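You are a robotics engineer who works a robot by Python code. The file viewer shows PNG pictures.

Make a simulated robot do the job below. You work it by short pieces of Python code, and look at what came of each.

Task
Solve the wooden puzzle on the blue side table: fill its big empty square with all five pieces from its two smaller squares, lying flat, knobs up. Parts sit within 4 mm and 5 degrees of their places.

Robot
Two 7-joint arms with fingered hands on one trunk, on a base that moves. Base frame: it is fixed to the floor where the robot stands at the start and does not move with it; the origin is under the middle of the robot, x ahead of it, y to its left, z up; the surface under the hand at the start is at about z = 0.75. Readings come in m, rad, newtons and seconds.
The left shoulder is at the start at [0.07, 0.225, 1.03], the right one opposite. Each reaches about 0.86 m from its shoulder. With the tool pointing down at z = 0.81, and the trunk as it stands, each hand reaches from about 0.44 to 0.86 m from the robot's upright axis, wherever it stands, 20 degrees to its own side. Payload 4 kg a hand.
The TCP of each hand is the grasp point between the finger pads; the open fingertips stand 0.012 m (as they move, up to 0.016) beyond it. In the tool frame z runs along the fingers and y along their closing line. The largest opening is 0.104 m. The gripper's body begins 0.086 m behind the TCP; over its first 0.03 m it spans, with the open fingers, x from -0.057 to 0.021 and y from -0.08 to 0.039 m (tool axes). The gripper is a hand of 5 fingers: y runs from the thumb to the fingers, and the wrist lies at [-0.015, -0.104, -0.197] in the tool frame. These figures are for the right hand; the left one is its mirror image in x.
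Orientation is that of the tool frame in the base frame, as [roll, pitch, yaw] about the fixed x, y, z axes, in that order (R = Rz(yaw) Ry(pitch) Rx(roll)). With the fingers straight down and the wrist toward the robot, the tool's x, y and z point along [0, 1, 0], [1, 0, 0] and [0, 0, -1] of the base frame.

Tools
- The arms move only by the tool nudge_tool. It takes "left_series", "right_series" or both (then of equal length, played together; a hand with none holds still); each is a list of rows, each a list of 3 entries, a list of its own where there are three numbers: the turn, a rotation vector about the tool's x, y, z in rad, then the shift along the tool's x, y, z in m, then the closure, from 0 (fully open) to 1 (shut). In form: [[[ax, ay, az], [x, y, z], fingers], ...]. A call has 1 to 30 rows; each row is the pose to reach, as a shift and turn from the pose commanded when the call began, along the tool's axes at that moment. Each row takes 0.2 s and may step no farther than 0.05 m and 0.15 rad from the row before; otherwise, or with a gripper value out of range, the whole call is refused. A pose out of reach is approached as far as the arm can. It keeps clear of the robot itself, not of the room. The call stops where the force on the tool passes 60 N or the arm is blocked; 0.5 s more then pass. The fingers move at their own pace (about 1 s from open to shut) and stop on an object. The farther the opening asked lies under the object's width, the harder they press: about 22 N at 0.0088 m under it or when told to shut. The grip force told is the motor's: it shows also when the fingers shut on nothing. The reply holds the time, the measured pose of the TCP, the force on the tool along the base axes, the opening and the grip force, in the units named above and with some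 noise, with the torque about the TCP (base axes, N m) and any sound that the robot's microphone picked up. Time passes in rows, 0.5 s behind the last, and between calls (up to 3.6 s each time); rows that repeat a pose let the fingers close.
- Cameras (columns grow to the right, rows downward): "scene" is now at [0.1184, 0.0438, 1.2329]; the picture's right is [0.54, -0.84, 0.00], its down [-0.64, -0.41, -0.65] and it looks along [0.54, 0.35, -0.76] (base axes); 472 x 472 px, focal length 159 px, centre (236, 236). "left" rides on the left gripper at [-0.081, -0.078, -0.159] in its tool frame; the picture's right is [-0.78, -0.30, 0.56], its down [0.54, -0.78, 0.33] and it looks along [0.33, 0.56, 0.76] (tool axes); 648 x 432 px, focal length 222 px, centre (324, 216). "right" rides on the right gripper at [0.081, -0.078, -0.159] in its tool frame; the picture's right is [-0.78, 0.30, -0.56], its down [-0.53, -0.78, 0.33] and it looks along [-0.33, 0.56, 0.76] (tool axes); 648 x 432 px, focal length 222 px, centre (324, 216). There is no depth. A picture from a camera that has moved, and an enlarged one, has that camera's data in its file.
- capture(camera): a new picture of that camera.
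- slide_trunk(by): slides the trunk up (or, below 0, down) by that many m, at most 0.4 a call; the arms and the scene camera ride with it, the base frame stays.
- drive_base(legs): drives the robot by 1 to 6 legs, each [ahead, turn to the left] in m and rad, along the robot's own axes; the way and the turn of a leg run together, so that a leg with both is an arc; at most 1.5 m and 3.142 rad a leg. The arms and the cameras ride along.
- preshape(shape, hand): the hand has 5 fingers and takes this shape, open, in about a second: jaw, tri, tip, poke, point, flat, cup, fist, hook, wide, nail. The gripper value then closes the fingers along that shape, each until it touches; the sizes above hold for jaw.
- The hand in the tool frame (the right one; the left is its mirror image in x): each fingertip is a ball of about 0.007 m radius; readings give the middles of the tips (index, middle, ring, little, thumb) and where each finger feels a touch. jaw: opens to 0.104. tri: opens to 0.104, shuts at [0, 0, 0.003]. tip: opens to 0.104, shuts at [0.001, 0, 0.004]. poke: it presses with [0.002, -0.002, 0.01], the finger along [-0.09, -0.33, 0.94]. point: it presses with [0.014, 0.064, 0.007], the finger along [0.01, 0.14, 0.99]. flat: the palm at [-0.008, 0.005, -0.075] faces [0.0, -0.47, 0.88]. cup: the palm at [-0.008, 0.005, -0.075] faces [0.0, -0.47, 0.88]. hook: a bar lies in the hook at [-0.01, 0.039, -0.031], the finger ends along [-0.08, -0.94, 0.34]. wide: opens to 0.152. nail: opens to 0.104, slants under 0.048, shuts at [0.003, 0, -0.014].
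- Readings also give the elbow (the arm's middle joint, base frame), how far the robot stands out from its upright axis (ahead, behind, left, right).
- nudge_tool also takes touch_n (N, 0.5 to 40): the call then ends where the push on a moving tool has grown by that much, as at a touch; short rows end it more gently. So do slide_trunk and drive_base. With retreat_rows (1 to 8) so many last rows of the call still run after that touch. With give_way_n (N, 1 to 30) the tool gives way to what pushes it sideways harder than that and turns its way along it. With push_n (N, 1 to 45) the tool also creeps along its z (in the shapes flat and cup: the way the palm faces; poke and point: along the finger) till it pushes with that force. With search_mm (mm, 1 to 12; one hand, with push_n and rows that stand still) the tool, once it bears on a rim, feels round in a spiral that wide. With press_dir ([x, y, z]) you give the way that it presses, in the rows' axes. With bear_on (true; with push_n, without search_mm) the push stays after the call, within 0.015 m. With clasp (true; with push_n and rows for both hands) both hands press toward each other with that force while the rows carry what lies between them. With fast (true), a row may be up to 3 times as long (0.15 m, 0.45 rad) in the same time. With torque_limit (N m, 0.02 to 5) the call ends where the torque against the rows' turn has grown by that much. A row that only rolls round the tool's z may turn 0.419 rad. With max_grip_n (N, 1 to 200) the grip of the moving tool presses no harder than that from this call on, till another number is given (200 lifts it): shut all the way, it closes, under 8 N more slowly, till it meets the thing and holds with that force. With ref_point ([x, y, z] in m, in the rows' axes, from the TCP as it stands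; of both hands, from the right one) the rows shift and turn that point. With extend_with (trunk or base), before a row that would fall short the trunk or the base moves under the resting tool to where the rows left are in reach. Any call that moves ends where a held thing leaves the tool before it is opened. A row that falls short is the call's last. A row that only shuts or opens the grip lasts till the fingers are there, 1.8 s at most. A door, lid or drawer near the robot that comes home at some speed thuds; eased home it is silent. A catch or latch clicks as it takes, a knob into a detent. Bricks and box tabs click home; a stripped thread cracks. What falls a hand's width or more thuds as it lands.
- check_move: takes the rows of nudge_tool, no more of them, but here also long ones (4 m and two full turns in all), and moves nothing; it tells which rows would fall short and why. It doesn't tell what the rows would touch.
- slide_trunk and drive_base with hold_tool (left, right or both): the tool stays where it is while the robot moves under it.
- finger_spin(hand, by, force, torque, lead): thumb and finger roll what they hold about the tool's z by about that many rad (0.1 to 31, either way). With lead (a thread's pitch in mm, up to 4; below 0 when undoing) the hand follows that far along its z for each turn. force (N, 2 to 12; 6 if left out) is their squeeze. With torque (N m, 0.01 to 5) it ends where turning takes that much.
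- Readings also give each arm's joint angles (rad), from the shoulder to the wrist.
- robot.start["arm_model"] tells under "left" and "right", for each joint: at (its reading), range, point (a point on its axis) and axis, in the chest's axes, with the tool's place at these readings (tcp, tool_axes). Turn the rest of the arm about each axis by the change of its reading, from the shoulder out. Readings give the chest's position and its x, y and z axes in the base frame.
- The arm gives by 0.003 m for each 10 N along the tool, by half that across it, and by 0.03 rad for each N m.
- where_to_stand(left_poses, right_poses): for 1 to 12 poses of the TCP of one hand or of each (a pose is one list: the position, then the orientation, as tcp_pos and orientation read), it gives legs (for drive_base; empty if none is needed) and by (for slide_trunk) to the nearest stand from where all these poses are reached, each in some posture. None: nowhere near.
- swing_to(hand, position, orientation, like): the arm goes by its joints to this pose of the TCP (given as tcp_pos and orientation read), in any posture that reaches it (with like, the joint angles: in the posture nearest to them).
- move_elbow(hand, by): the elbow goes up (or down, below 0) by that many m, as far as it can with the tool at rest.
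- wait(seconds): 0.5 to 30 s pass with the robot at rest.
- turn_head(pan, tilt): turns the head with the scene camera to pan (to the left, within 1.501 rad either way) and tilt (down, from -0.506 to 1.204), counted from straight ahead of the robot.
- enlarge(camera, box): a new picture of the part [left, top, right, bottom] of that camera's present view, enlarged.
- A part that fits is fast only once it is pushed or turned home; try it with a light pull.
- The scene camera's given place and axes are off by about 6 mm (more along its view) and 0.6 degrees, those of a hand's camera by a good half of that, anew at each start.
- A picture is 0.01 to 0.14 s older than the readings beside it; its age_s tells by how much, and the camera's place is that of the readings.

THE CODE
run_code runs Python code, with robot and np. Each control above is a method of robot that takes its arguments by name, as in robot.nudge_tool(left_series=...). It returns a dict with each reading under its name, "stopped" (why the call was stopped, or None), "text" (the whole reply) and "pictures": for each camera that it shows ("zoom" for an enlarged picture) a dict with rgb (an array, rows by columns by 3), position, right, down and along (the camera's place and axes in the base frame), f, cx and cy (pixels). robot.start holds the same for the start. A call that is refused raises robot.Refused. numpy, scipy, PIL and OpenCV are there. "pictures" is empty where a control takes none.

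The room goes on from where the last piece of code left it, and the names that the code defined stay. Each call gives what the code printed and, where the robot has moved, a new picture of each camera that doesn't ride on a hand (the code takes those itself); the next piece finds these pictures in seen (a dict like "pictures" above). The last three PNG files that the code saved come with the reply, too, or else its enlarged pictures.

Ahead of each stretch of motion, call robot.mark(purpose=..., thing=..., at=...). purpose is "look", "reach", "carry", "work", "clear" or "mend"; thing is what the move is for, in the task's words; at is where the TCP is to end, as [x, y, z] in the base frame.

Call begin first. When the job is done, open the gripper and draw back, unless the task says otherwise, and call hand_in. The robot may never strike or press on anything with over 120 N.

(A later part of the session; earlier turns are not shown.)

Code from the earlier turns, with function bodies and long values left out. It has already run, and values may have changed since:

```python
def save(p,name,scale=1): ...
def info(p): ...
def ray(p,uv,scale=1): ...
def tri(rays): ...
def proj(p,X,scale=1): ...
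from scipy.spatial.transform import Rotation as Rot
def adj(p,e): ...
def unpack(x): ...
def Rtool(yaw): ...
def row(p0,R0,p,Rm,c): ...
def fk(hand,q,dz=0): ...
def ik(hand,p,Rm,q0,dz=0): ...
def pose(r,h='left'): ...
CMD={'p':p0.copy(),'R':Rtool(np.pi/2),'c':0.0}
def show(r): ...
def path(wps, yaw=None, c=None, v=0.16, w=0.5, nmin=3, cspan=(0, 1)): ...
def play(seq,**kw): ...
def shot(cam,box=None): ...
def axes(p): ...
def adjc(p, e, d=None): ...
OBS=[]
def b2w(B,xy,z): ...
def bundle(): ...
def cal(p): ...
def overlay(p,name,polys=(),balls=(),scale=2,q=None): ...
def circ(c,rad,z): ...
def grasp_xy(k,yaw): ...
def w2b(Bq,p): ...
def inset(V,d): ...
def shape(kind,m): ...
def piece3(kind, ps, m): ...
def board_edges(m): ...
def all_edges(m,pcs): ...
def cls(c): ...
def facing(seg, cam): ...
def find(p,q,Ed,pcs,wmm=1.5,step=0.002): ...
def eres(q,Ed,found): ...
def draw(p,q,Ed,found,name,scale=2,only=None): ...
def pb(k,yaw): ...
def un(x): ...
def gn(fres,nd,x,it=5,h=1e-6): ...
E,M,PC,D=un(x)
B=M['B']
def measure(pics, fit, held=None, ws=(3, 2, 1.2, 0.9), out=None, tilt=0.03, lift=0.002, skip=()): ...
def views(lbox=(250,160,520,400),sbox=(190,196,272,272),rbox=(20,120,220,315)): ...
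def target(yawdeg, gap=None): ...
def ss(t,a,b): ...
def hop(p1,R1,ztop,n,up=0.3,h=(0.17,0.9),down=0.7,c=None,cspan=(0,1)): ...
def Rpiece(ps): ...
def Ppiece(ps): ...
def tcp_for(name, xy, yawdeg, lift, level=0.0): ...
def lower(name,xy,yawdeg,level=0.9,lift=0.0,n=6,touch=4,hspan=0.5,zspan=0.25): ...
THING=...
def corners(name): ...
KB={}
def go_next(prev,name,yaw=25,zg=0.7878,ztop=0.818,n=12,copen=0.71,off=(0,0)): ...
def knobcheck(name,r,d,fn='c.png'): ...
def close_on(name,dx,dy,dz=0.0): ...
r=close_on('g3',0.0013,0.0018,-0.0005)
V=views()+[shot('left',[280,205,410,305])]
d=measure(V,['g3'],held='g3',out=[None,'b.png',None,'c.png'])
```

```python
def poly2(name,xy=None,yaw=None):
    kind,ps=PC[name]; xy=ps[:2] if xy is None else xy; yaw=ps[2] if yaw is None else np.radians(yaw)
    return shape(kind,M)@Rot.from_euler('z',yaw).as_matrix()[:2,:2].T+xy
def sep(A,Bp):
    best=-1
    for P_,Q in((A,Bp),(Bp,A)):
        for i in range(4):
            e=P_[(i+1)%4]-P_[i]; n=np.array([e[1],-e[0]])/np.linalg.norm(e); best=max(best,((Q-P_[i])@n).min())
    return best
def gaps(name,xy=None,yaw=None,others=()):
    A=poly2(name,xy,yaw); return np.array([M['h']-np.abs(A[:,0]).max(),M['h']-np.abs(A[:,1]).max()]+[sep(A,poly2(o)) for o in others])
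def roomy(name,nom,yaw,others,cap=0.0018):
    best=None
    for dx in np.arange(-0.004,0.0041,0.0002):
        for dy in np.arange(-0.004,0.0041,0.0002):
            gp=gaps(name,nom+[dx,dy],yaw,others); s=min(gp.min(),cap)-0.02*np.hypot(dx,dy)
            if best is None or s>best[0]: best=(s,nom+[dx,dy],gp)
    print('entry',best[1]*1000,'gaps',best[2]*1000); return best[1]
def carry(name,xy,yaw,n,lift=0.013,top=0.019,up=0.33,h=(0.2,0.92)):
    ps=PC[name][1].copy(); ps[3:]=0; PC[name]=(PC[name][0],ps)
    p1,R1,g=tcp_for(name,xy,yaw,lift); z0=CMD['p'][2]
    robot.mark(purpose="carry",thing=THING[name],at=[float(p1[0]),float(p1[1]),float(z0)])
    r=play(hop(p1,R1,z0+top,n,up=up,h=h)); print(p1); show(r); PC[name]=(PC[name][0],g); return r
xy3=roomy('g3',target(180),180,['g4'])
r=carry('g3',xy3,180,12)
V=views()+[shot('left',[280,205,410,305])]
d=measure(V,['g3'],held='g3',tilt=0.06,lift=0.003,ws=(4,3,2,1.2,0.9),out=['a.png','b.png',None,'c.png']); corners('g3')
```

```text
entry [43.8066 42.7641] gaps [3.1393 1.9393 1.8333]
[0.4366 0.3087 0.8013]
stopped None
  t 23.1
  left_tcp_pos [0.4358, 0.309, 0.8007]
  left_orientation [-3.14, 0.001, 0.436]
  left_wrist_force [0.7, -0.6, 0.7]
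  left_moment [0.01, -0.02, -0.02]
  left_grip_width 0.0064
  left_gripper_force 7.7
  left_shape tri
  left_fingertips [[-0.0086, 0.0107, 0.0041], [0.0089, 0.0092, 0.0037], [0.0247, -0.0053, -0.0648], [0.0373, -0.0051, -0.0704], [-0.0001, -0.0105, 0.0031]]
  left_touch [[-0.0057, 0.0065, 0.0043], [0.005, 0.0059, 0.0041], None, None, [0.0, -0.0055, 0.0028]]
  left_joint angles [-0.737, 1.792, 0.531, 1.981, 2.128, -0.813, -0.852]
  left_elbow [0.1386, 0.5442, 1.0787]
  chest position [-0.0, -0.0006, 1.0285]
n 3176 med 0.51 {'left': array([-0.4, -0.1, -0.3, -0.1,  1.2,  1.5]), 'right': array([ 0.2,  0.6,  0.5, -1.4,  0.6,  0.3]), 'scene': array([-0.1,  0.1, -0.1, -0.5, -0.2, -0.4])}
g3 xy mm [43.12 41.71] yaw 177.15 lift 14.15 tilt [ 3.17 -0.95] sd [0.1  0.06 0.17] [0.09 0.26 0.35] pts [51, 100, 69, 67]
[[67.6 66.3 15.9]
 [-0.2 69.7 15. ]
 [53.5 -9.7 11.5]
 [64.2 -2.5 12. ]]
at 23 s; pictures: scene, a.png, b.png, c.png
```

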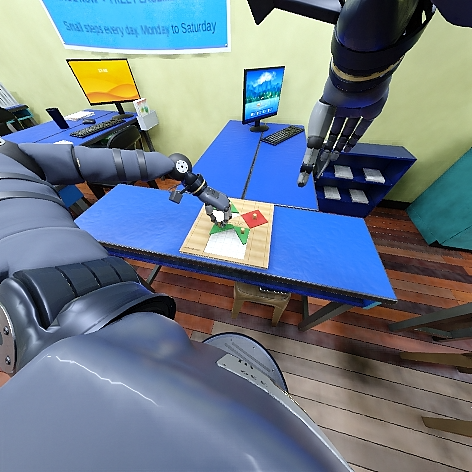

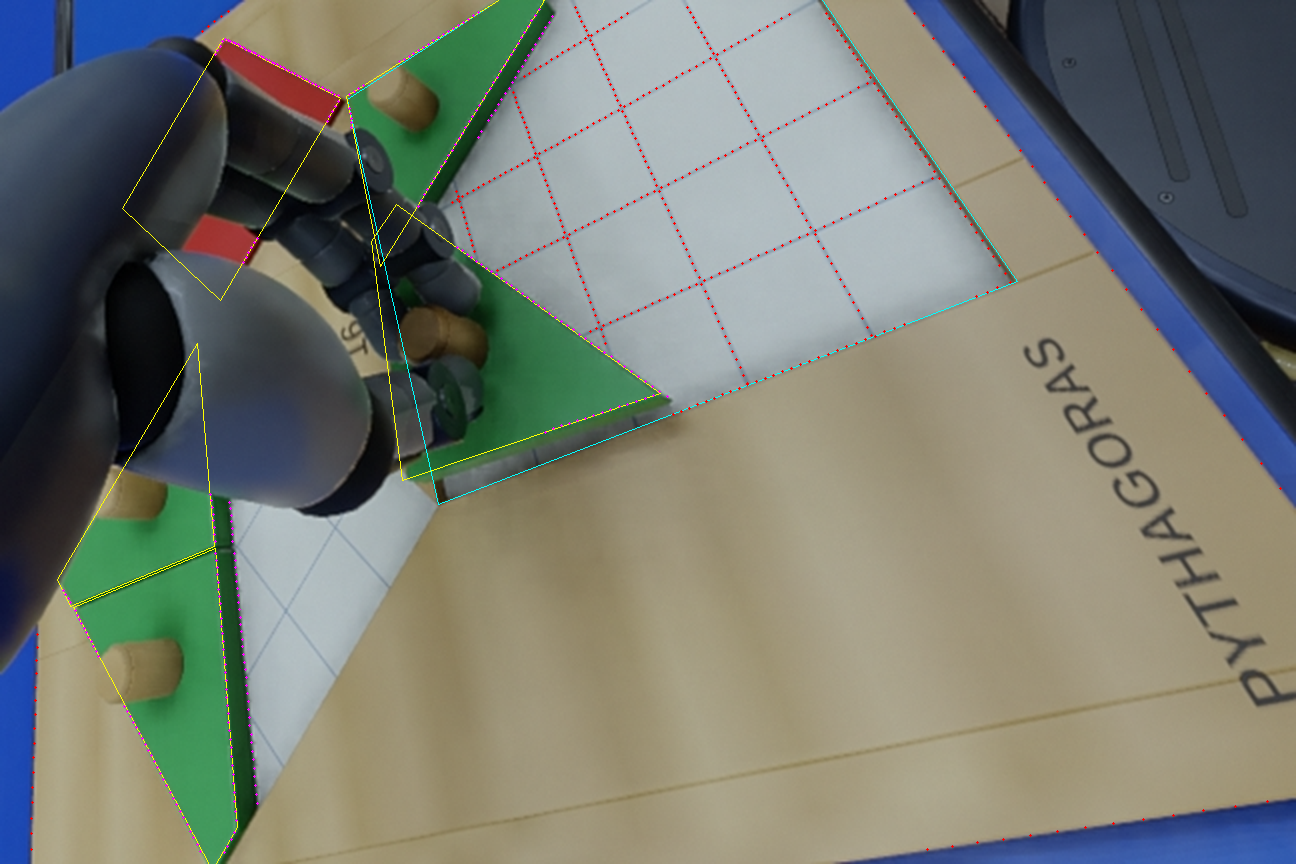

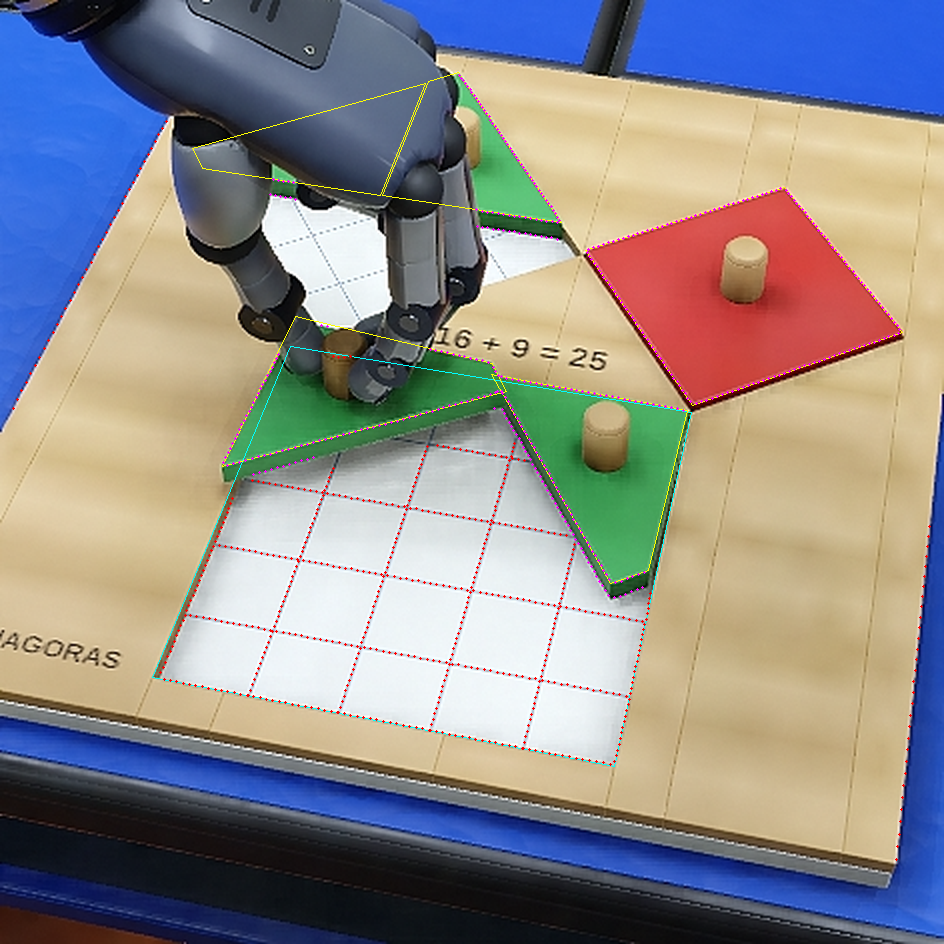

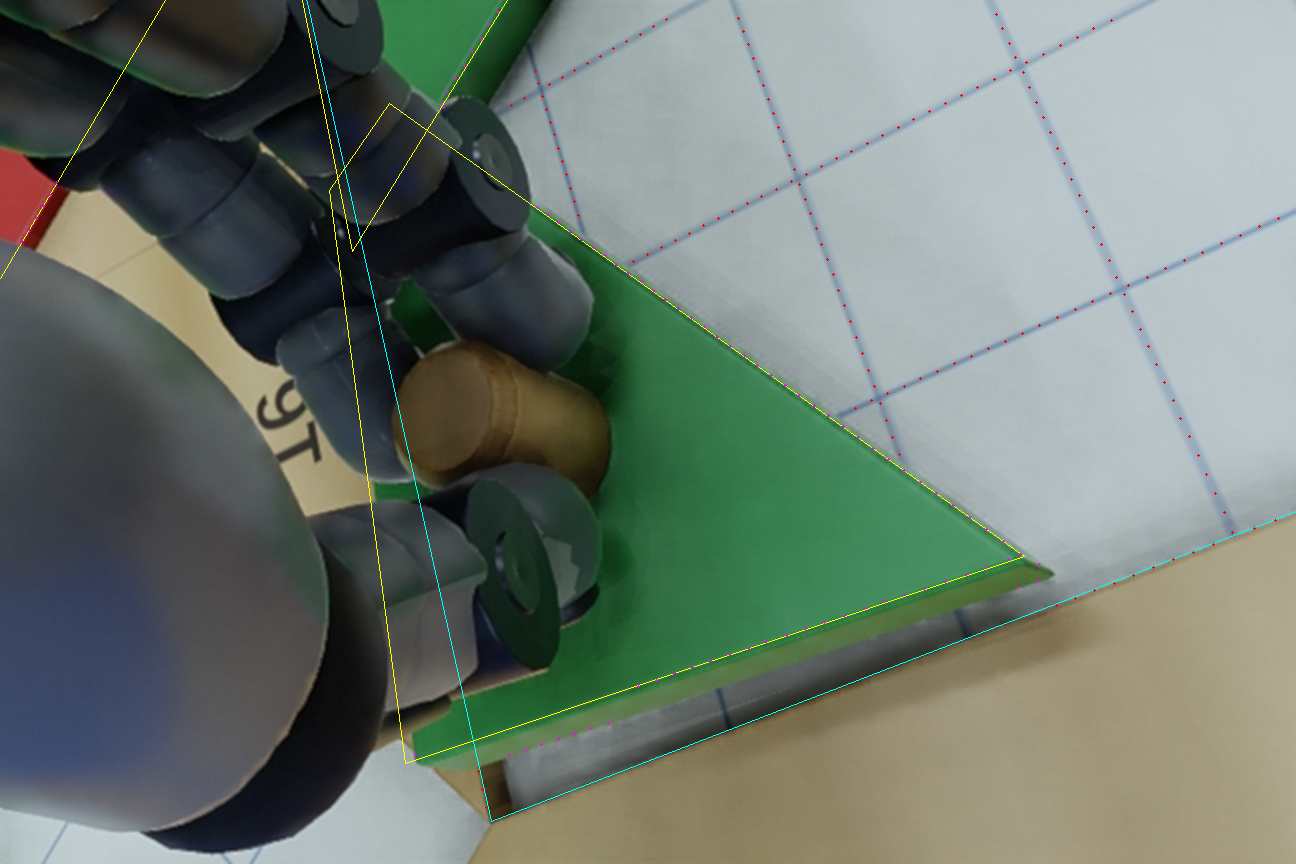

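```python
r=lower('g3',xy3,180,lift=0.001,n=7)
V=views()+[shot('left',[280,205,410,305])]
d=measure(V,['g3'],held='g3',tilt=0.02,lift=0.001,out=['a.png','b.png',None,'c.png']); corners('g3'); print(gaps('g3',others=['g4'])*1000)
```

```text
[0.4368 0.3108 0.7882]
stopped None
  t 24.8
  left_tcp_pos [0.435, 0.3108, 0.7865]
  left_orientation [3.094, 0.018, 0.481]
  left_wrist_force [-0.2, -0.6, 0.7]
  left_moment [0.01, -0.03, 0.02]
  left_grip_width 0.0064
  left_gripper_force 8.2
  left_shape tri
  left_fingertips [[-0.0086, 0.0107, 0.0041], [0.0089, 0.0092, 0.0037], [0.0252, -0.0048, -0.0656], [0.0373, -0.0051, -0.0704], [-0.0001, -0.0105, 0.0031]]
  left_touch [[-0.0054, 0.0073, 0.0043], [0.0048, 0.0072, 0.0042], None, None, [0.0004, -0.0055, 0.0026]]
  left_joint angles [-0.764, 1.752, 0.517, 1.974, 2.145, -0.764, -0.876]
  left_elbow [0.13, 0.5485, 1.0669]
  chest position [-0.0001, -0.0007, 1.0285]
n 3168 med 0.53 {'left': array([-0.7, -1.7,  1.4, -0. ,  1. ,  2.1]), 'right': array([ 0. ,  0.8,  0.4, -1.6,  0. ,  0.3]), 'scene': array([-0.1,  0. , -0.3, -0.3, -0.3, -0.4])}
g3 xy mm [42.74 43.34] yaw 179.36 lift 1.82 tilt [ 0.54 -0.39] sd [0.09 0.07 0.15] [0.1  0.24 0.3 ] pts [58, 129, 109, 60]
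[[66.2 68.5  2.2]
 [-1.7 69.2  1.8]
 [55.  -8.1  1.4]
 [65.4 -0.5  1.6]]
[3.9226 0.8598 3.1483]
at 25 s; pictures: scene, a.png, b.png, c.png
```

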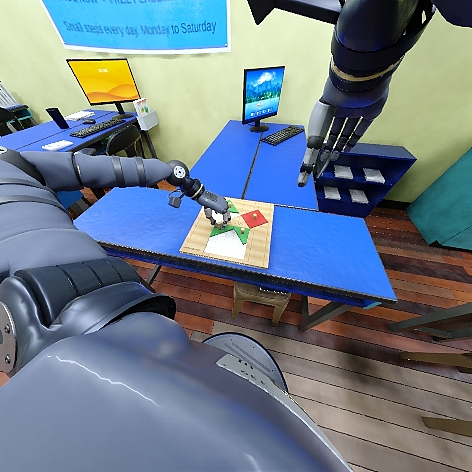

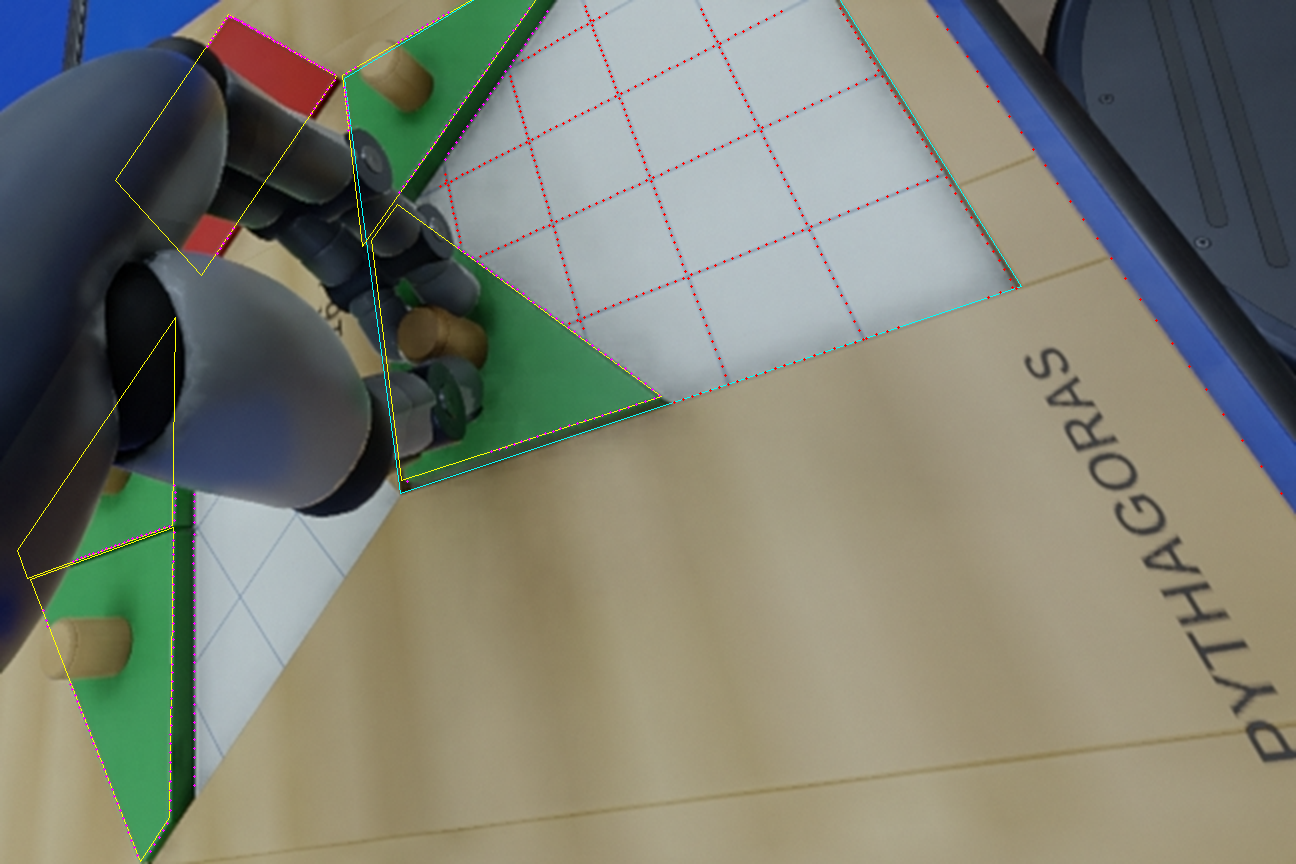

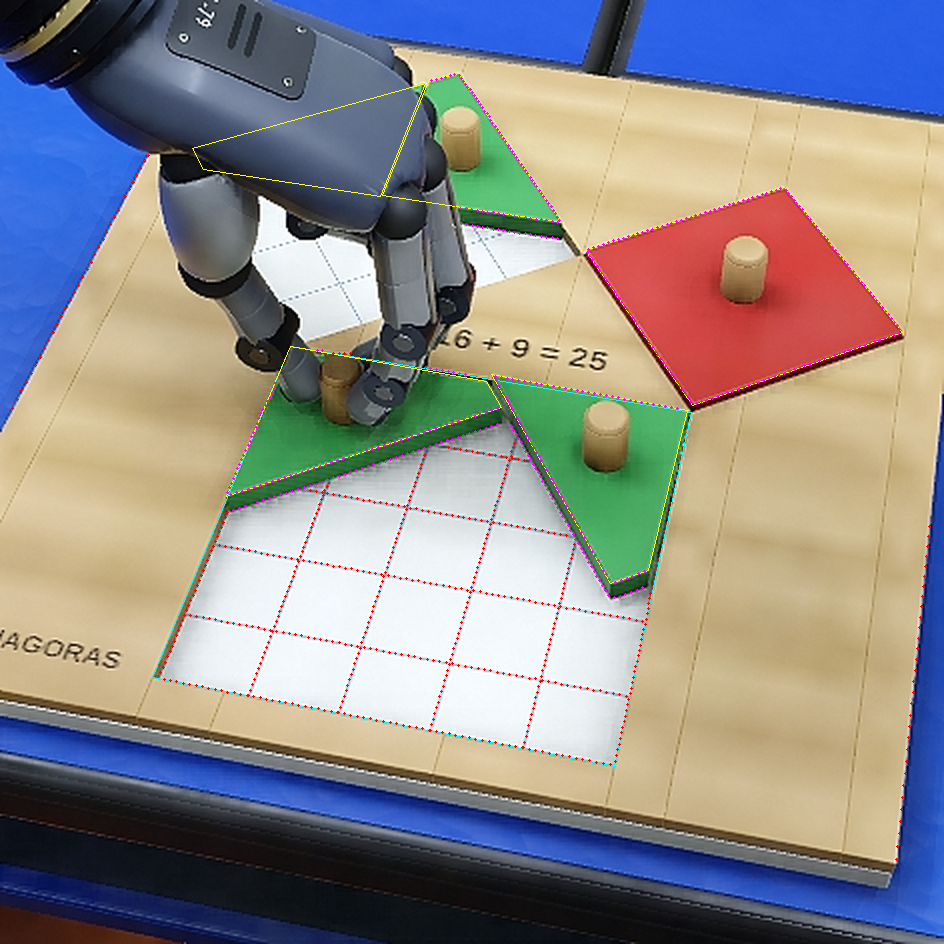

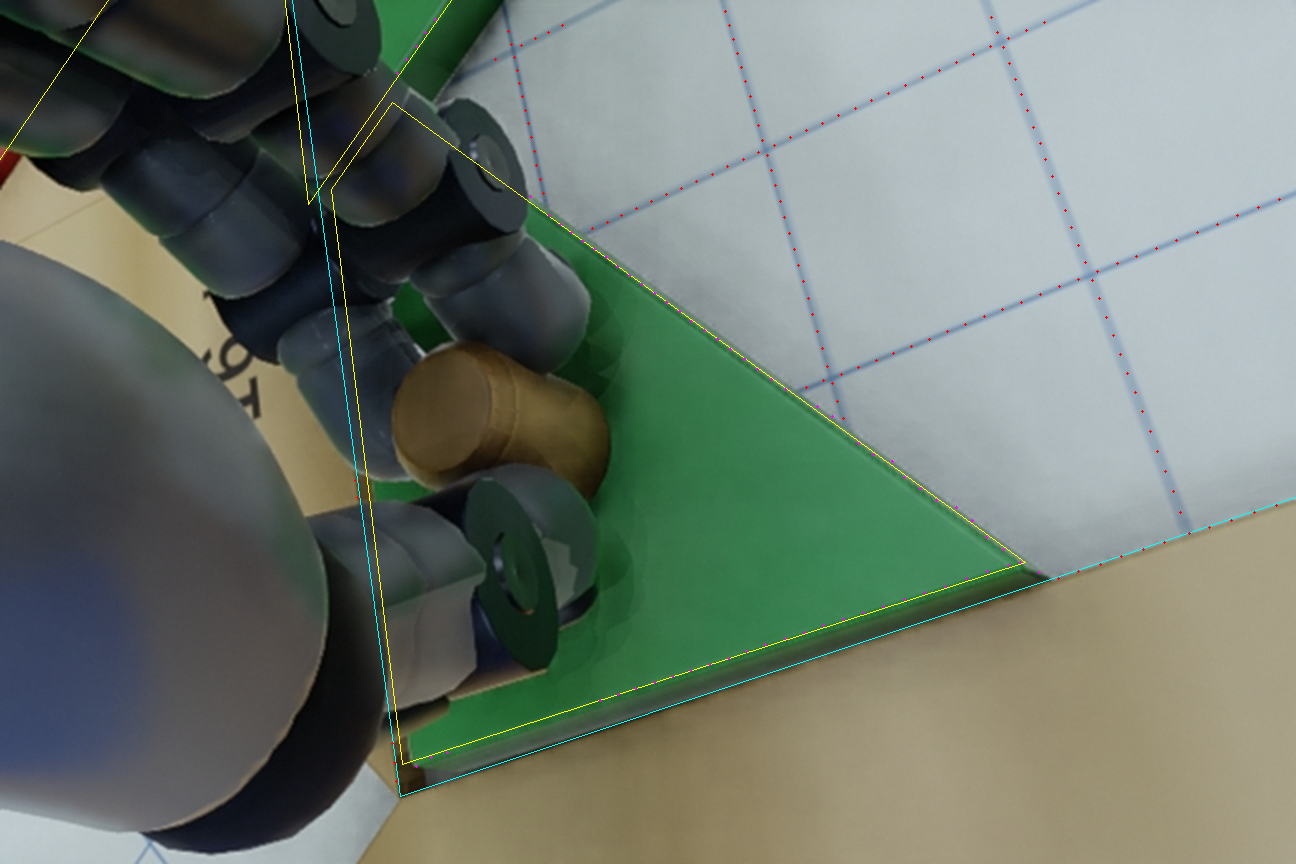

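```python
r=lower('g3',target(180,0.0005),180,level=0,lift=0.0005,n=3,touch=3,hspan=0.8,zspan=0.3)
V=views()+[shot('left',[280,205,410,305])]
d=measure(V,['g3'],held='g3',tilt=0.02,lift=0.001,out=[None,'b.png',None,'c.png']); corners('g3'); print(gaps('g3',others=['g4'])*1000)
```

```text
[0.44   0.3129 0.7868]
stopped None
  t 25.6
  left_tcp_pos [0.4393, 0.3127, 0.7865]
  left_orientation [3.095, 0.019, 0.489]
  left_wrist_force [-0.4, 0.2, 1.3]
  left_moment [-0.01, 0.04, -0.01]
  left_grip_width 0.0064
  left_gripper_force 9.1
  left_shape tri
  left_fingertips [[-0.0086, 0.0107, 0.0041], [0.0089, 0.0092, 0.0037], [0.0252, -0.0048, -0.0656], [0.0373, -0.0051, -0.0704], [-0.0001, -0.0105, 0.0031]]
  left_touch [[-0.0057, 0.0077, 0.004], [0.0055, 0.0062, 0.0038], None, None, [0.0003, -0.0062, 0.0028]]
  left_joint angles [-0.771, 1.761, 0.518, 1.962, 2.154, -0.759, -0.88]
  left_elbow [0.1321, 0.5474, 1.0681]
  chest position [-0.0002, -0.0007, 1.0285]
n 3222 med 0.52 {'left': array([ 0. , -1.6,  0.4,  0. ,  2.1,  3.8]), 'right': array([-0. ,  0.8,  0.5, -1.5,  0.2,  0.3]), 'scene': array([-0.2,  0.2, -0.3, -0.5, -0.4, -0.4])}
g3 xy mm [47.1  44.71] yaw 180.33 lift 0.66 tilt [-0.14  0.74] sd [0.08 0.05 0.11] [0.09 0.21 0.22] pts [73, 133, 117, 68]
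[[69.9 70.2  0.3]
 [ 2.1 69.8  1.2]
 [60.1 -6.6  0.6]
 [70.3  1.2  0.5]]
[-0.4106 -0.1436  1.3808]
at 26 s; pictures: scene, b.png, c.png
```

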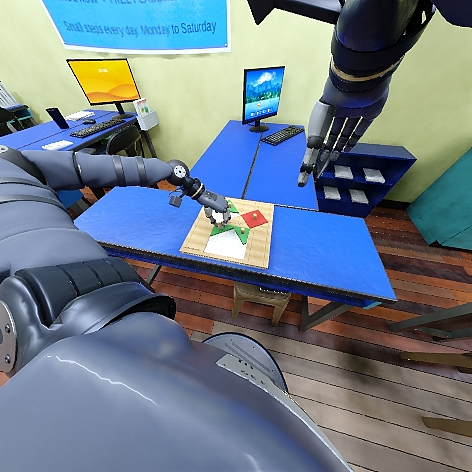

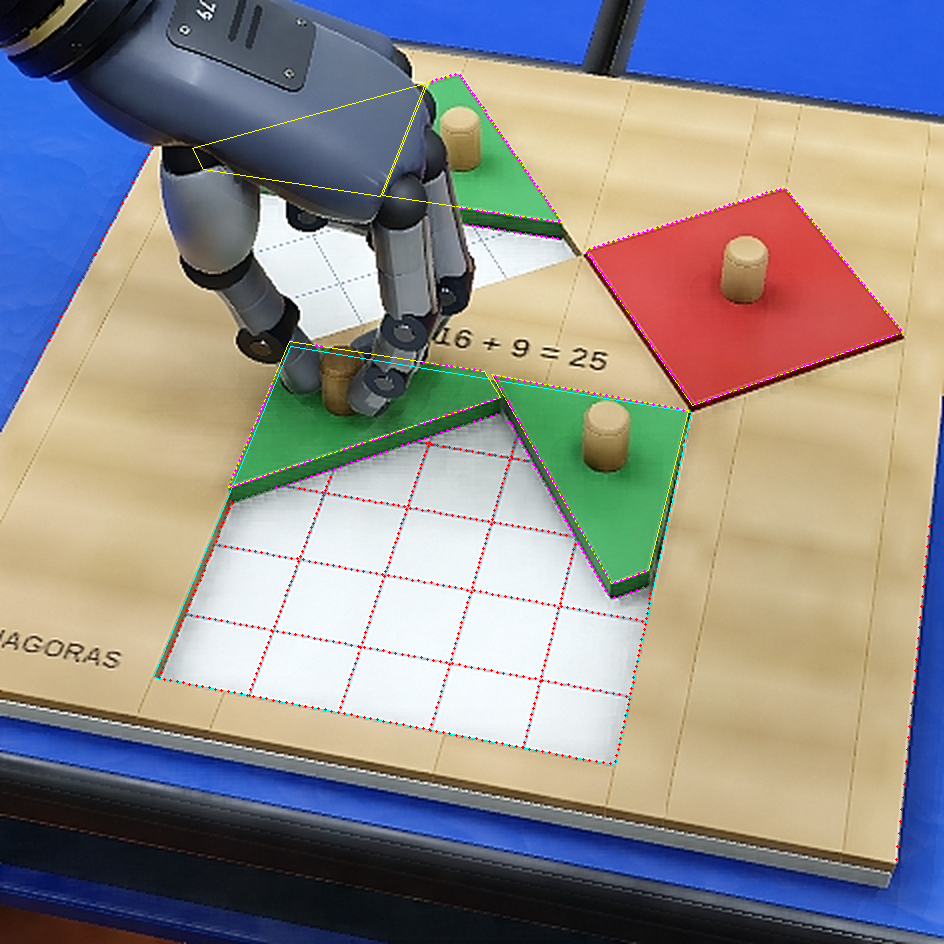

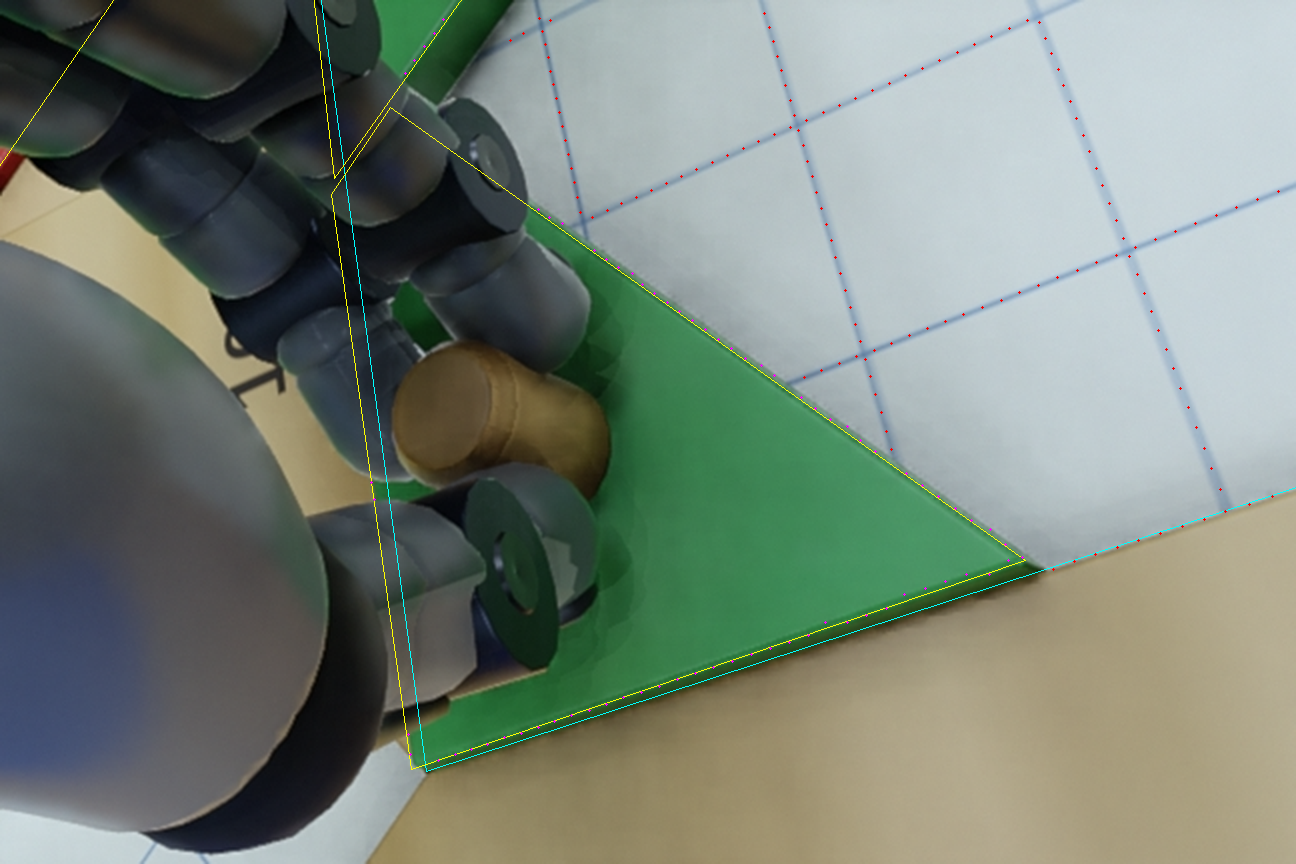

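```python
r=go_next('g3','g2',n=13,copen=0.73,zg=0.7882,off=(0.0008,-0.0012))
V=views(lbox=(280,130,560,400))
PC['g3'][1][3:]=0
d=measure(V,['g4','g3','g2','g1'],out=['a.png','b.png']); corners('g3')
knobcheck('g2',r,d)
```

```text
[0.5624 0.3472 0.7882]
stopped None
  t 30.0
  left_tcp_pos [0.5617, 0.3477, 0.788]
  left_orientation [3.141, 0.0, 0.444]
  left_wrist_force [-0.3, -0.5, 0.1]
  left_moment [0.01, 0.03, -0.02]
  left_grip_width 0.0281
  left_gripper_force 0.1
  left_shape tri
  left_fingertips [[-0.009, 0.0208, 0.0043], [0.0093, 0.0209, 0.0042], [0.0252, -0.0074, -0.0561], [0.0361, -0.0082, -0.0623], [0.0002, -0.0214, 0.0033]]
  left_joint angles [-1.131, 2.124, 0.757, 1.41, 2.543, -0.866, -1.241]
  left_elbow [0.2438, 0.4967, 1.0958]
  chest position [0.0001, -0.0005, 1.0285]
n 2965 med 0.5 {'left': array([ 0.3,  0.3, -0.4, -1.6,  0.7,  0.2]), 'right': array([-0.1, -0.2,  0.3,  0.4,  0.1, -0.2]), 'scene': array([-0.2,  0.2, -0.1, -0.7, -0.2, -0.6])}
g4 xy mm [ 43.77 -45.46] yaw 88.76 lift 0.0 tilt [0. 0.] sd [0.09 0.08 0.  ] [0.09 0.   0.  ] pts [27, 132, 77]
g3 xy mm [47.03 44.67] yaw 180.02 lift 0.0 tilt [0. 0.] sd [0.05 0.05 0.  ] [0.07 0.   0.  ] pts [78, 156, 161]
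g2 xy mm [174.78  35.19] yaw -89.82 lift -0.0 tilt [ 0. -0.] sd [0.07 0.1  0.  ] [0.1 0.  0. ] pts [98, 105, 92]
g1 xy mm [172.53  84.93] yaw -0.01 lift -0.0 tilt [ 0. -0.] sd [0.08 0.15 0.  ] [0.09 0.   0.  ] pts [109, 94, 100]
[[70.1 70.   0. ]
 [ 2.2 70.   0. ]
 [59.8 -6.7  0. ]
 [70.1  1.   0. ]]
knob top in tool frame mm [-0.2  0.5 -2.8]
at 30 s; pictures: scene, a.png, b.png, c.png
```

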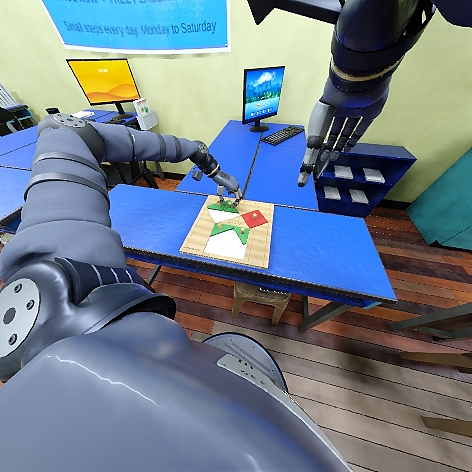

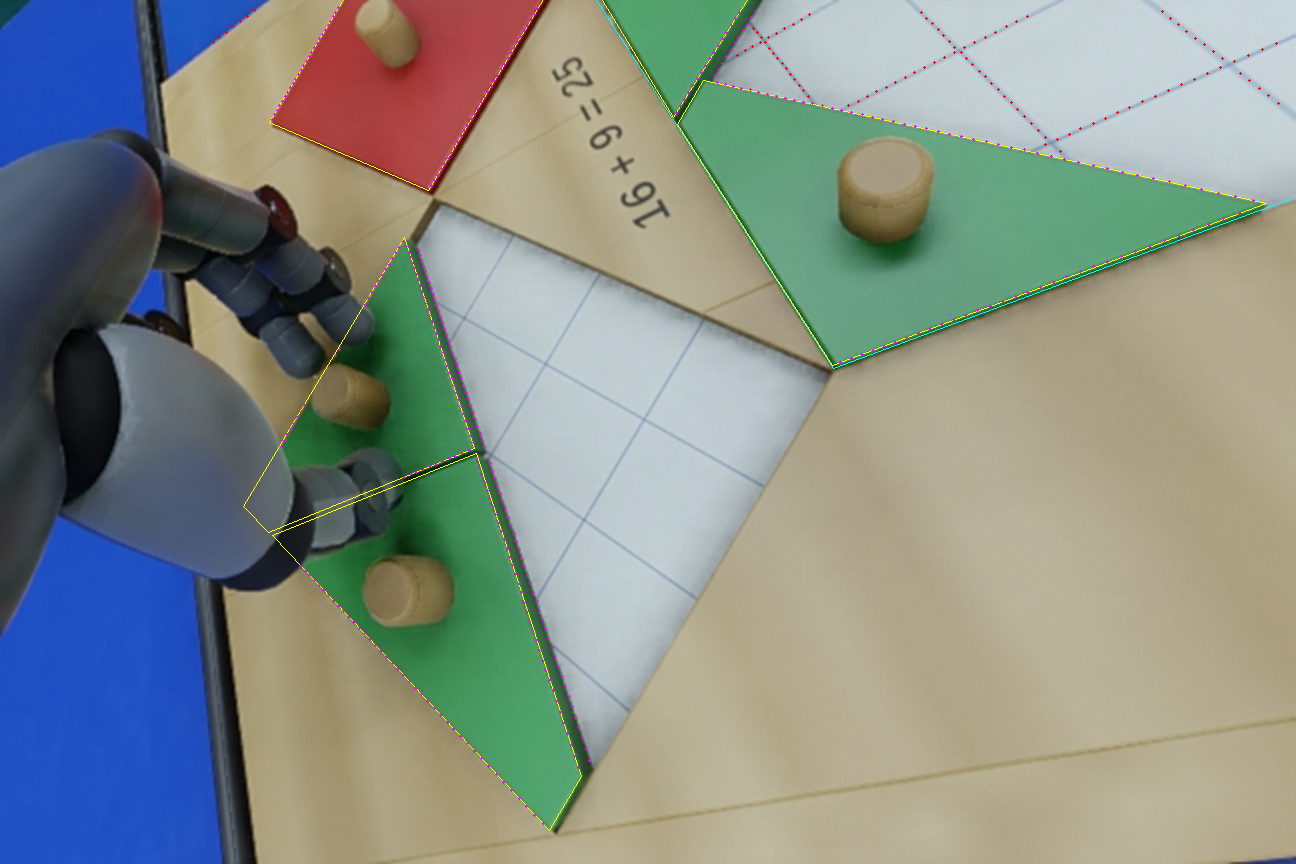

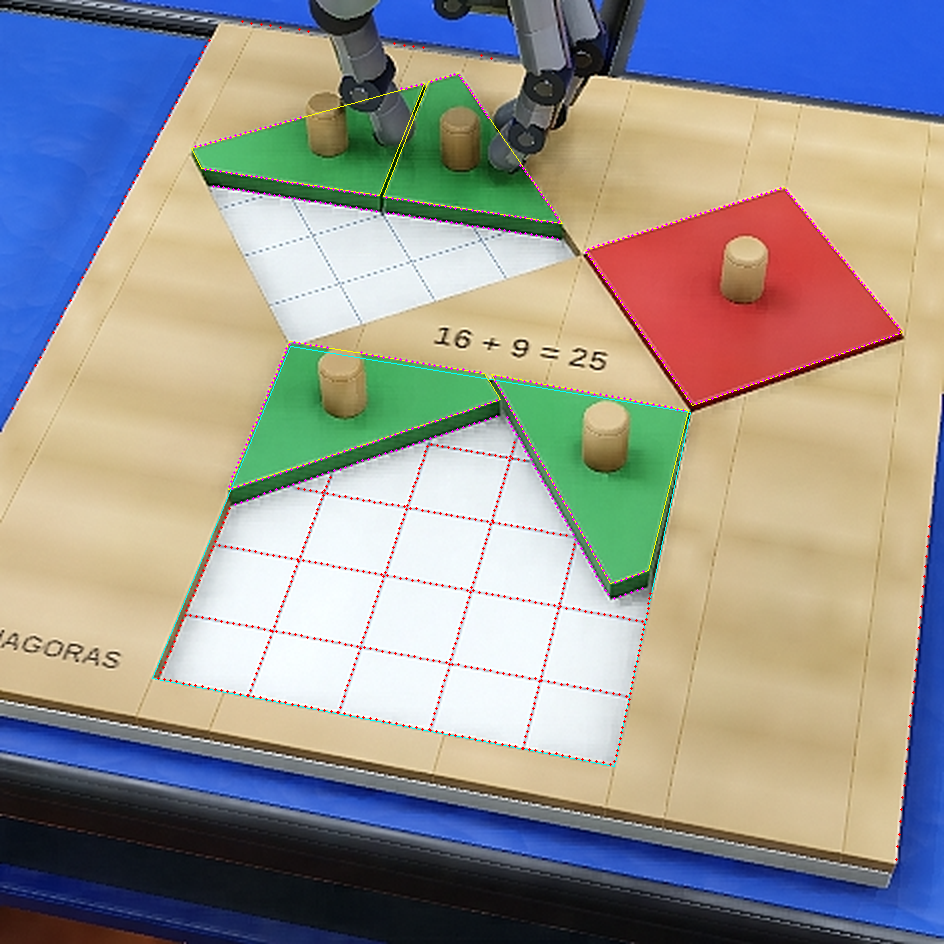

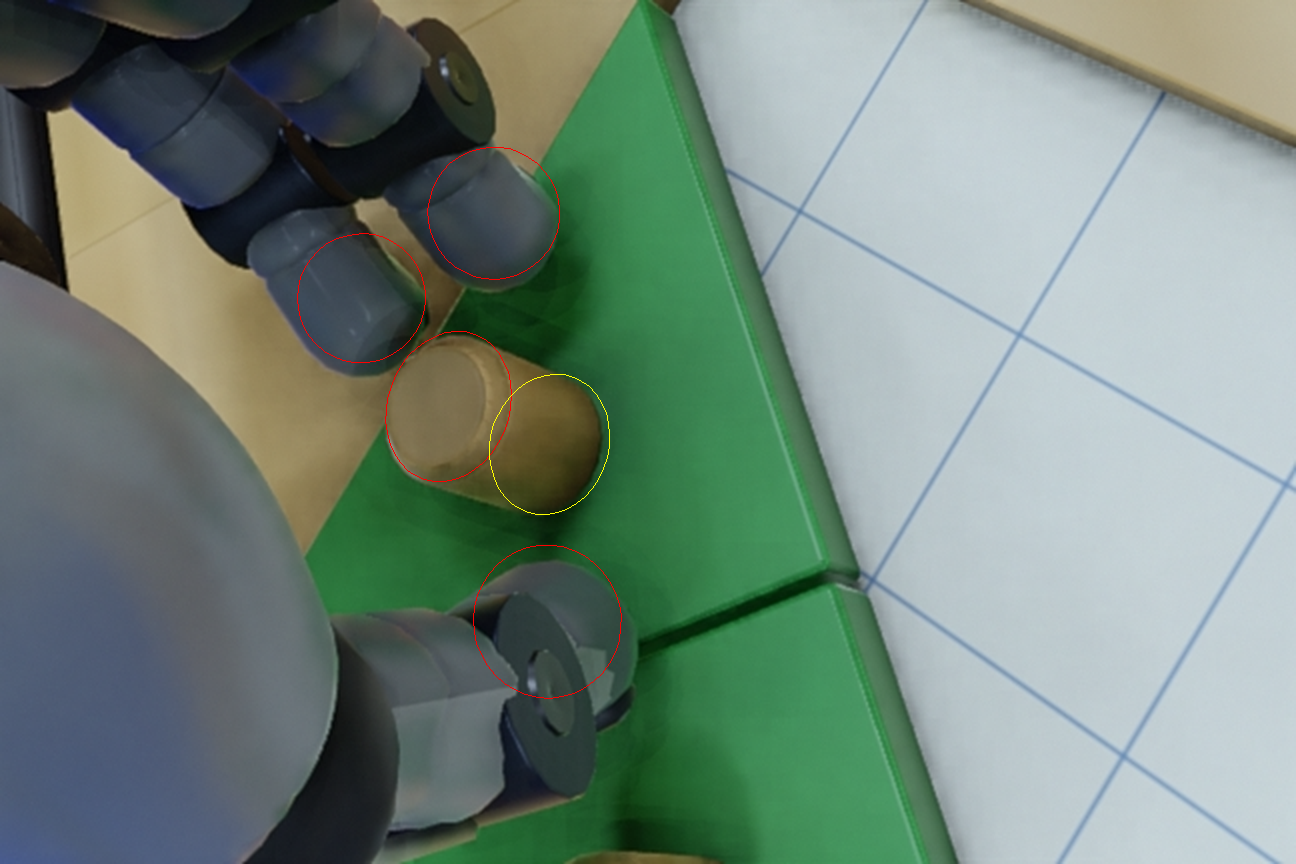

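```python
r=close_on('g2',0.0001,0.0011,0.0004)
V=views(lbox=(280,130,560,400))+[shot('left',[280,205,410,305])]
d=measure(V,['g2'],held='g2',tilt=0.01,lift=0.0005,out=[None,'b.png',None,'c.png'])
```

```text
stopped None
  t 31.9
  left_tcp_pos [0.5632, 0.3474, 0.7872]
  left_orientation [3.141, 0.0, 0.444]
  left_wrist_force [0.3, 0.2, -0.7]
  left_mean force [-0.1, -0.2, 0.09]
  left_moment [0.02, 0.01, -0.02]
  left_grip_width 0.007
  left_gripper_force 9.3
  left_shape tri
  left_fingertips [[-0.0103, 0.0094, 0.0033], [0.0087, 0.0104, 0.0042], [0.0247, -0.007, -0.0603], [0.0346, -0.0075, -0.0661], [-0.0001, -0.0117, 0.0031]]
  left_touch [[-0.0054, 0.0062, 0.0037], [0.0055, 0.0066, 0.0044], None, None, [-0.0004, -0.0072, 0.0028]]
  left_joint angles [-1.133, 2.128, 0.757, 1.408, 2.543, -0.864, -1.241]
  left_elbow [0.2443, 0.4967, 1.0942]
  chest position [-0.0, -0.0006, 1.0285]
n 3101 med 0.55 {'left': array([-0.9,  0. , -0.6, -2.2,  1.4, -0.1]), 'right': array([ 0.1, -0.1,  0.3, -0. ,  0.8, -0.2]), 'scene': array([ 0.2,  0.3,  0.5, -1.3,  0.7, -0.2])}
g2 xy mm [174.43  35.95] yaw -89.39 lift -0.05 tilt [0.36 0.32] sd [0.09 0.11 0.16] [0.12 0.21 0.19] pts [107, 104, 83, 108]
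at 32 s; pictures: scene, b.png, c.png
```

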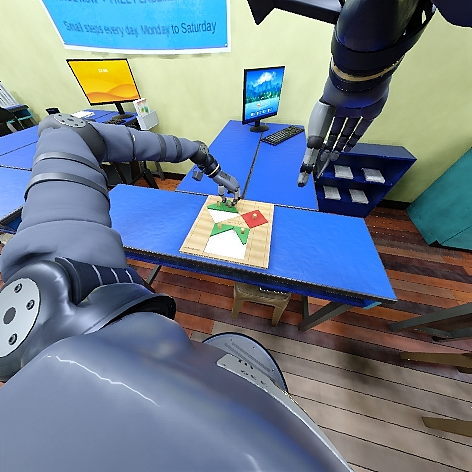

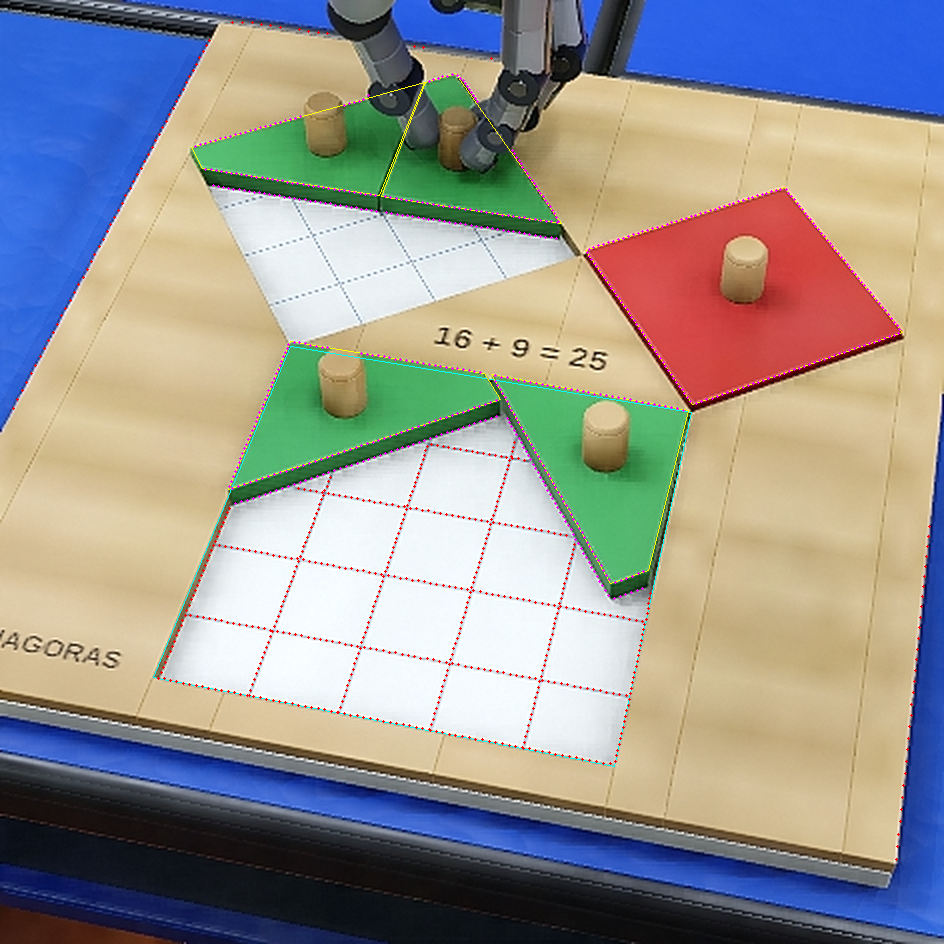

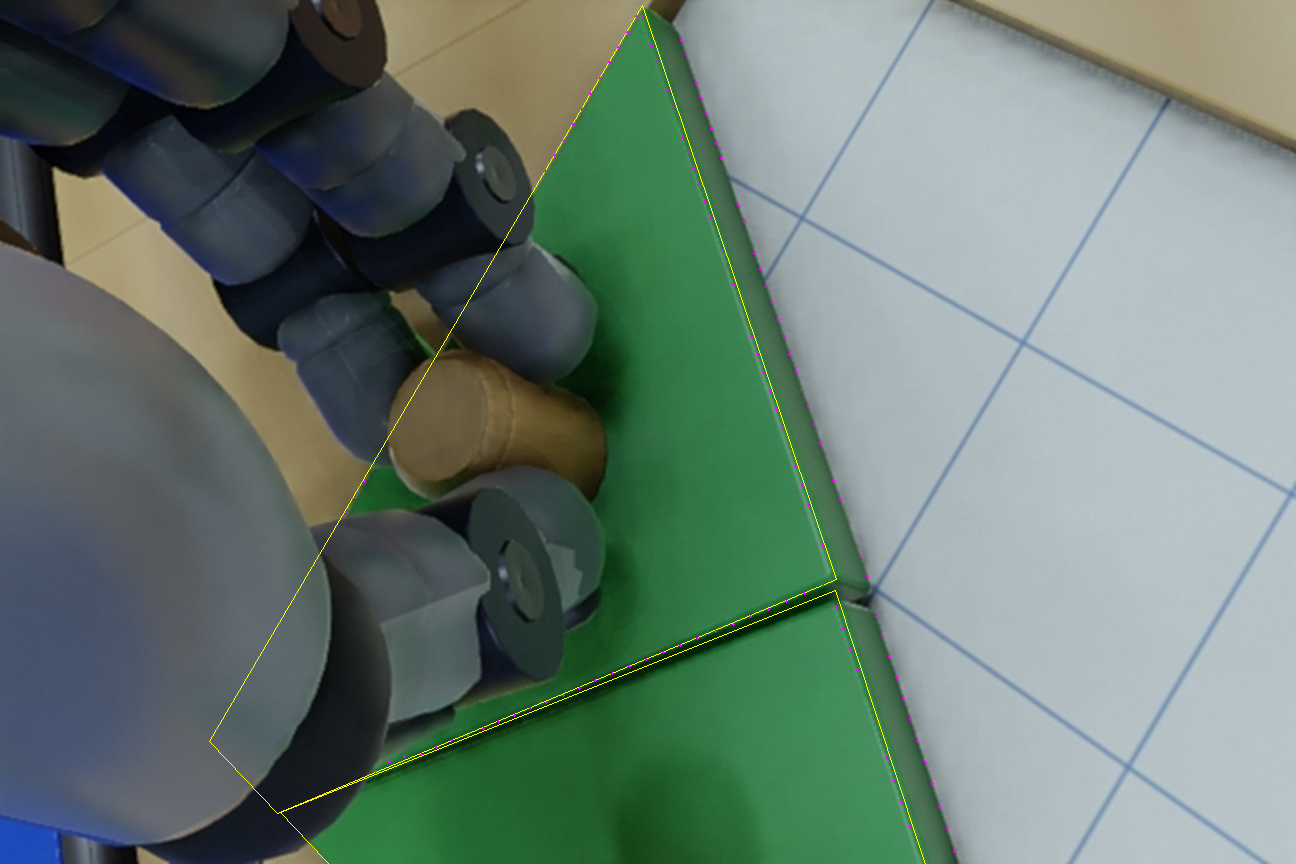

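```python
def carry(name,xy,yaw,n,lift=0.013,top=0.04,up=0.33,h=(0.16,0.88),down=0.68,pre=2.5):
    ps=PC[name][1].copy(); ps[3:]=0; ps[4]=np.radians(pre); PC[name]=(PC[name][0],ps)
    p1,R1,g=tcp_for(name,xy,yaw,lift,level=1); z0=CMD['p'][2]
    seq=hop(p1,R1,z0+top,n,up=up,h=h,down=down)
    ck=robot.check_move(left_series=[row(CMD['p'],CMD['R'],*x) for x in seq])['text']; print(ck.split('\n')[0])
    assert ck.startswith('every row')
    robot.mark(purpose="carry",thing=THING[name],at=[float(p1[0]),float(p1[1]),float(z0)])
    r=play(seq); print(p1); show(r); PC[name]=(PC[name][0],g); return r
xy2=roomy('g2',target(270),270,['g3','g4'])
PC['g2'][1][2]+=2*np.pi
r=carry('g2',xy2,270,17)
V=views()+[shot('left',[280,205,410,305])]
d=measure(V,['g2'],held='g2',tilt=0.06,lift=0.003,ws=(4,3,2,1.2,0.9),out=['a.png','b.png',None,'c.png']); corners('g2')
```

```text
entry [-42.7641  45.0066] gaps [ 1.9393  1.9393  2.2284 82.005 ]
every row is in reach
[0.3551 0.2825 0.8009]
stopped None
  t 35.6
  left_tcp_pos [0.3552, 0.2817, 0.8001]
  left_orientation [3.101, 0.006, 0.432]
  left_wrist_force [-0.1, -0.7, -0.5]
  left_moment [0.05, -0.02, 0.0]
  left_grip_width 0.0076
  left_gripper_force 11.6
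  left_shape tri
  left_fingertips [[-0.0103, 0.0094, 0.0033], [0.009, 0.0092, 0.0037], [0.025, -0.004, -0.0655], [0.0374, -0.0054, -0.0698], [0.0, -0.0109, 0.0019]]
  left_touch [[-0.0048, 0.0053, 0.0038], [0.0059, 0.0061, 0.0045], None, None, [0.0008, -0.0061, 0.003]]
  left_joint angles [-0.569, 1.382, 0.532, 2.279, 1.806, -1.059, -0.62]
  left_elbow [0.0545, 0.5504, 0.9756]
  chest position [-0.0001, -0.0005, 1.0285]
n 2462 med 0.56 {'left': array([-1.3, -2. , -0.3, -0.8, -0.1,  1.3]), 'right': array([ 1. ,  0.3,  0.6, -0.9,  2.3, -0.3]), 'scene': array([ 0.2,  1. ,  1. , -2.4,  1.1, -0.9])}
g2 xy mm [-43.21  43.77] yaw 273.77 lift 14.68 tilt [-0.15  2.13] sd [0.1  0.07 0.16] [0.12 0.22 0.24] pts [80, 84, 41, 70]
[[-70.3  65.1  15.6]
 [-65.8  -2.6  15.6]
 [  6.9  59.9  12.8]
 [ -1.5  69.7  13.1]]
at 36 s; pictures: scene, a.png, b.png, c.png
```

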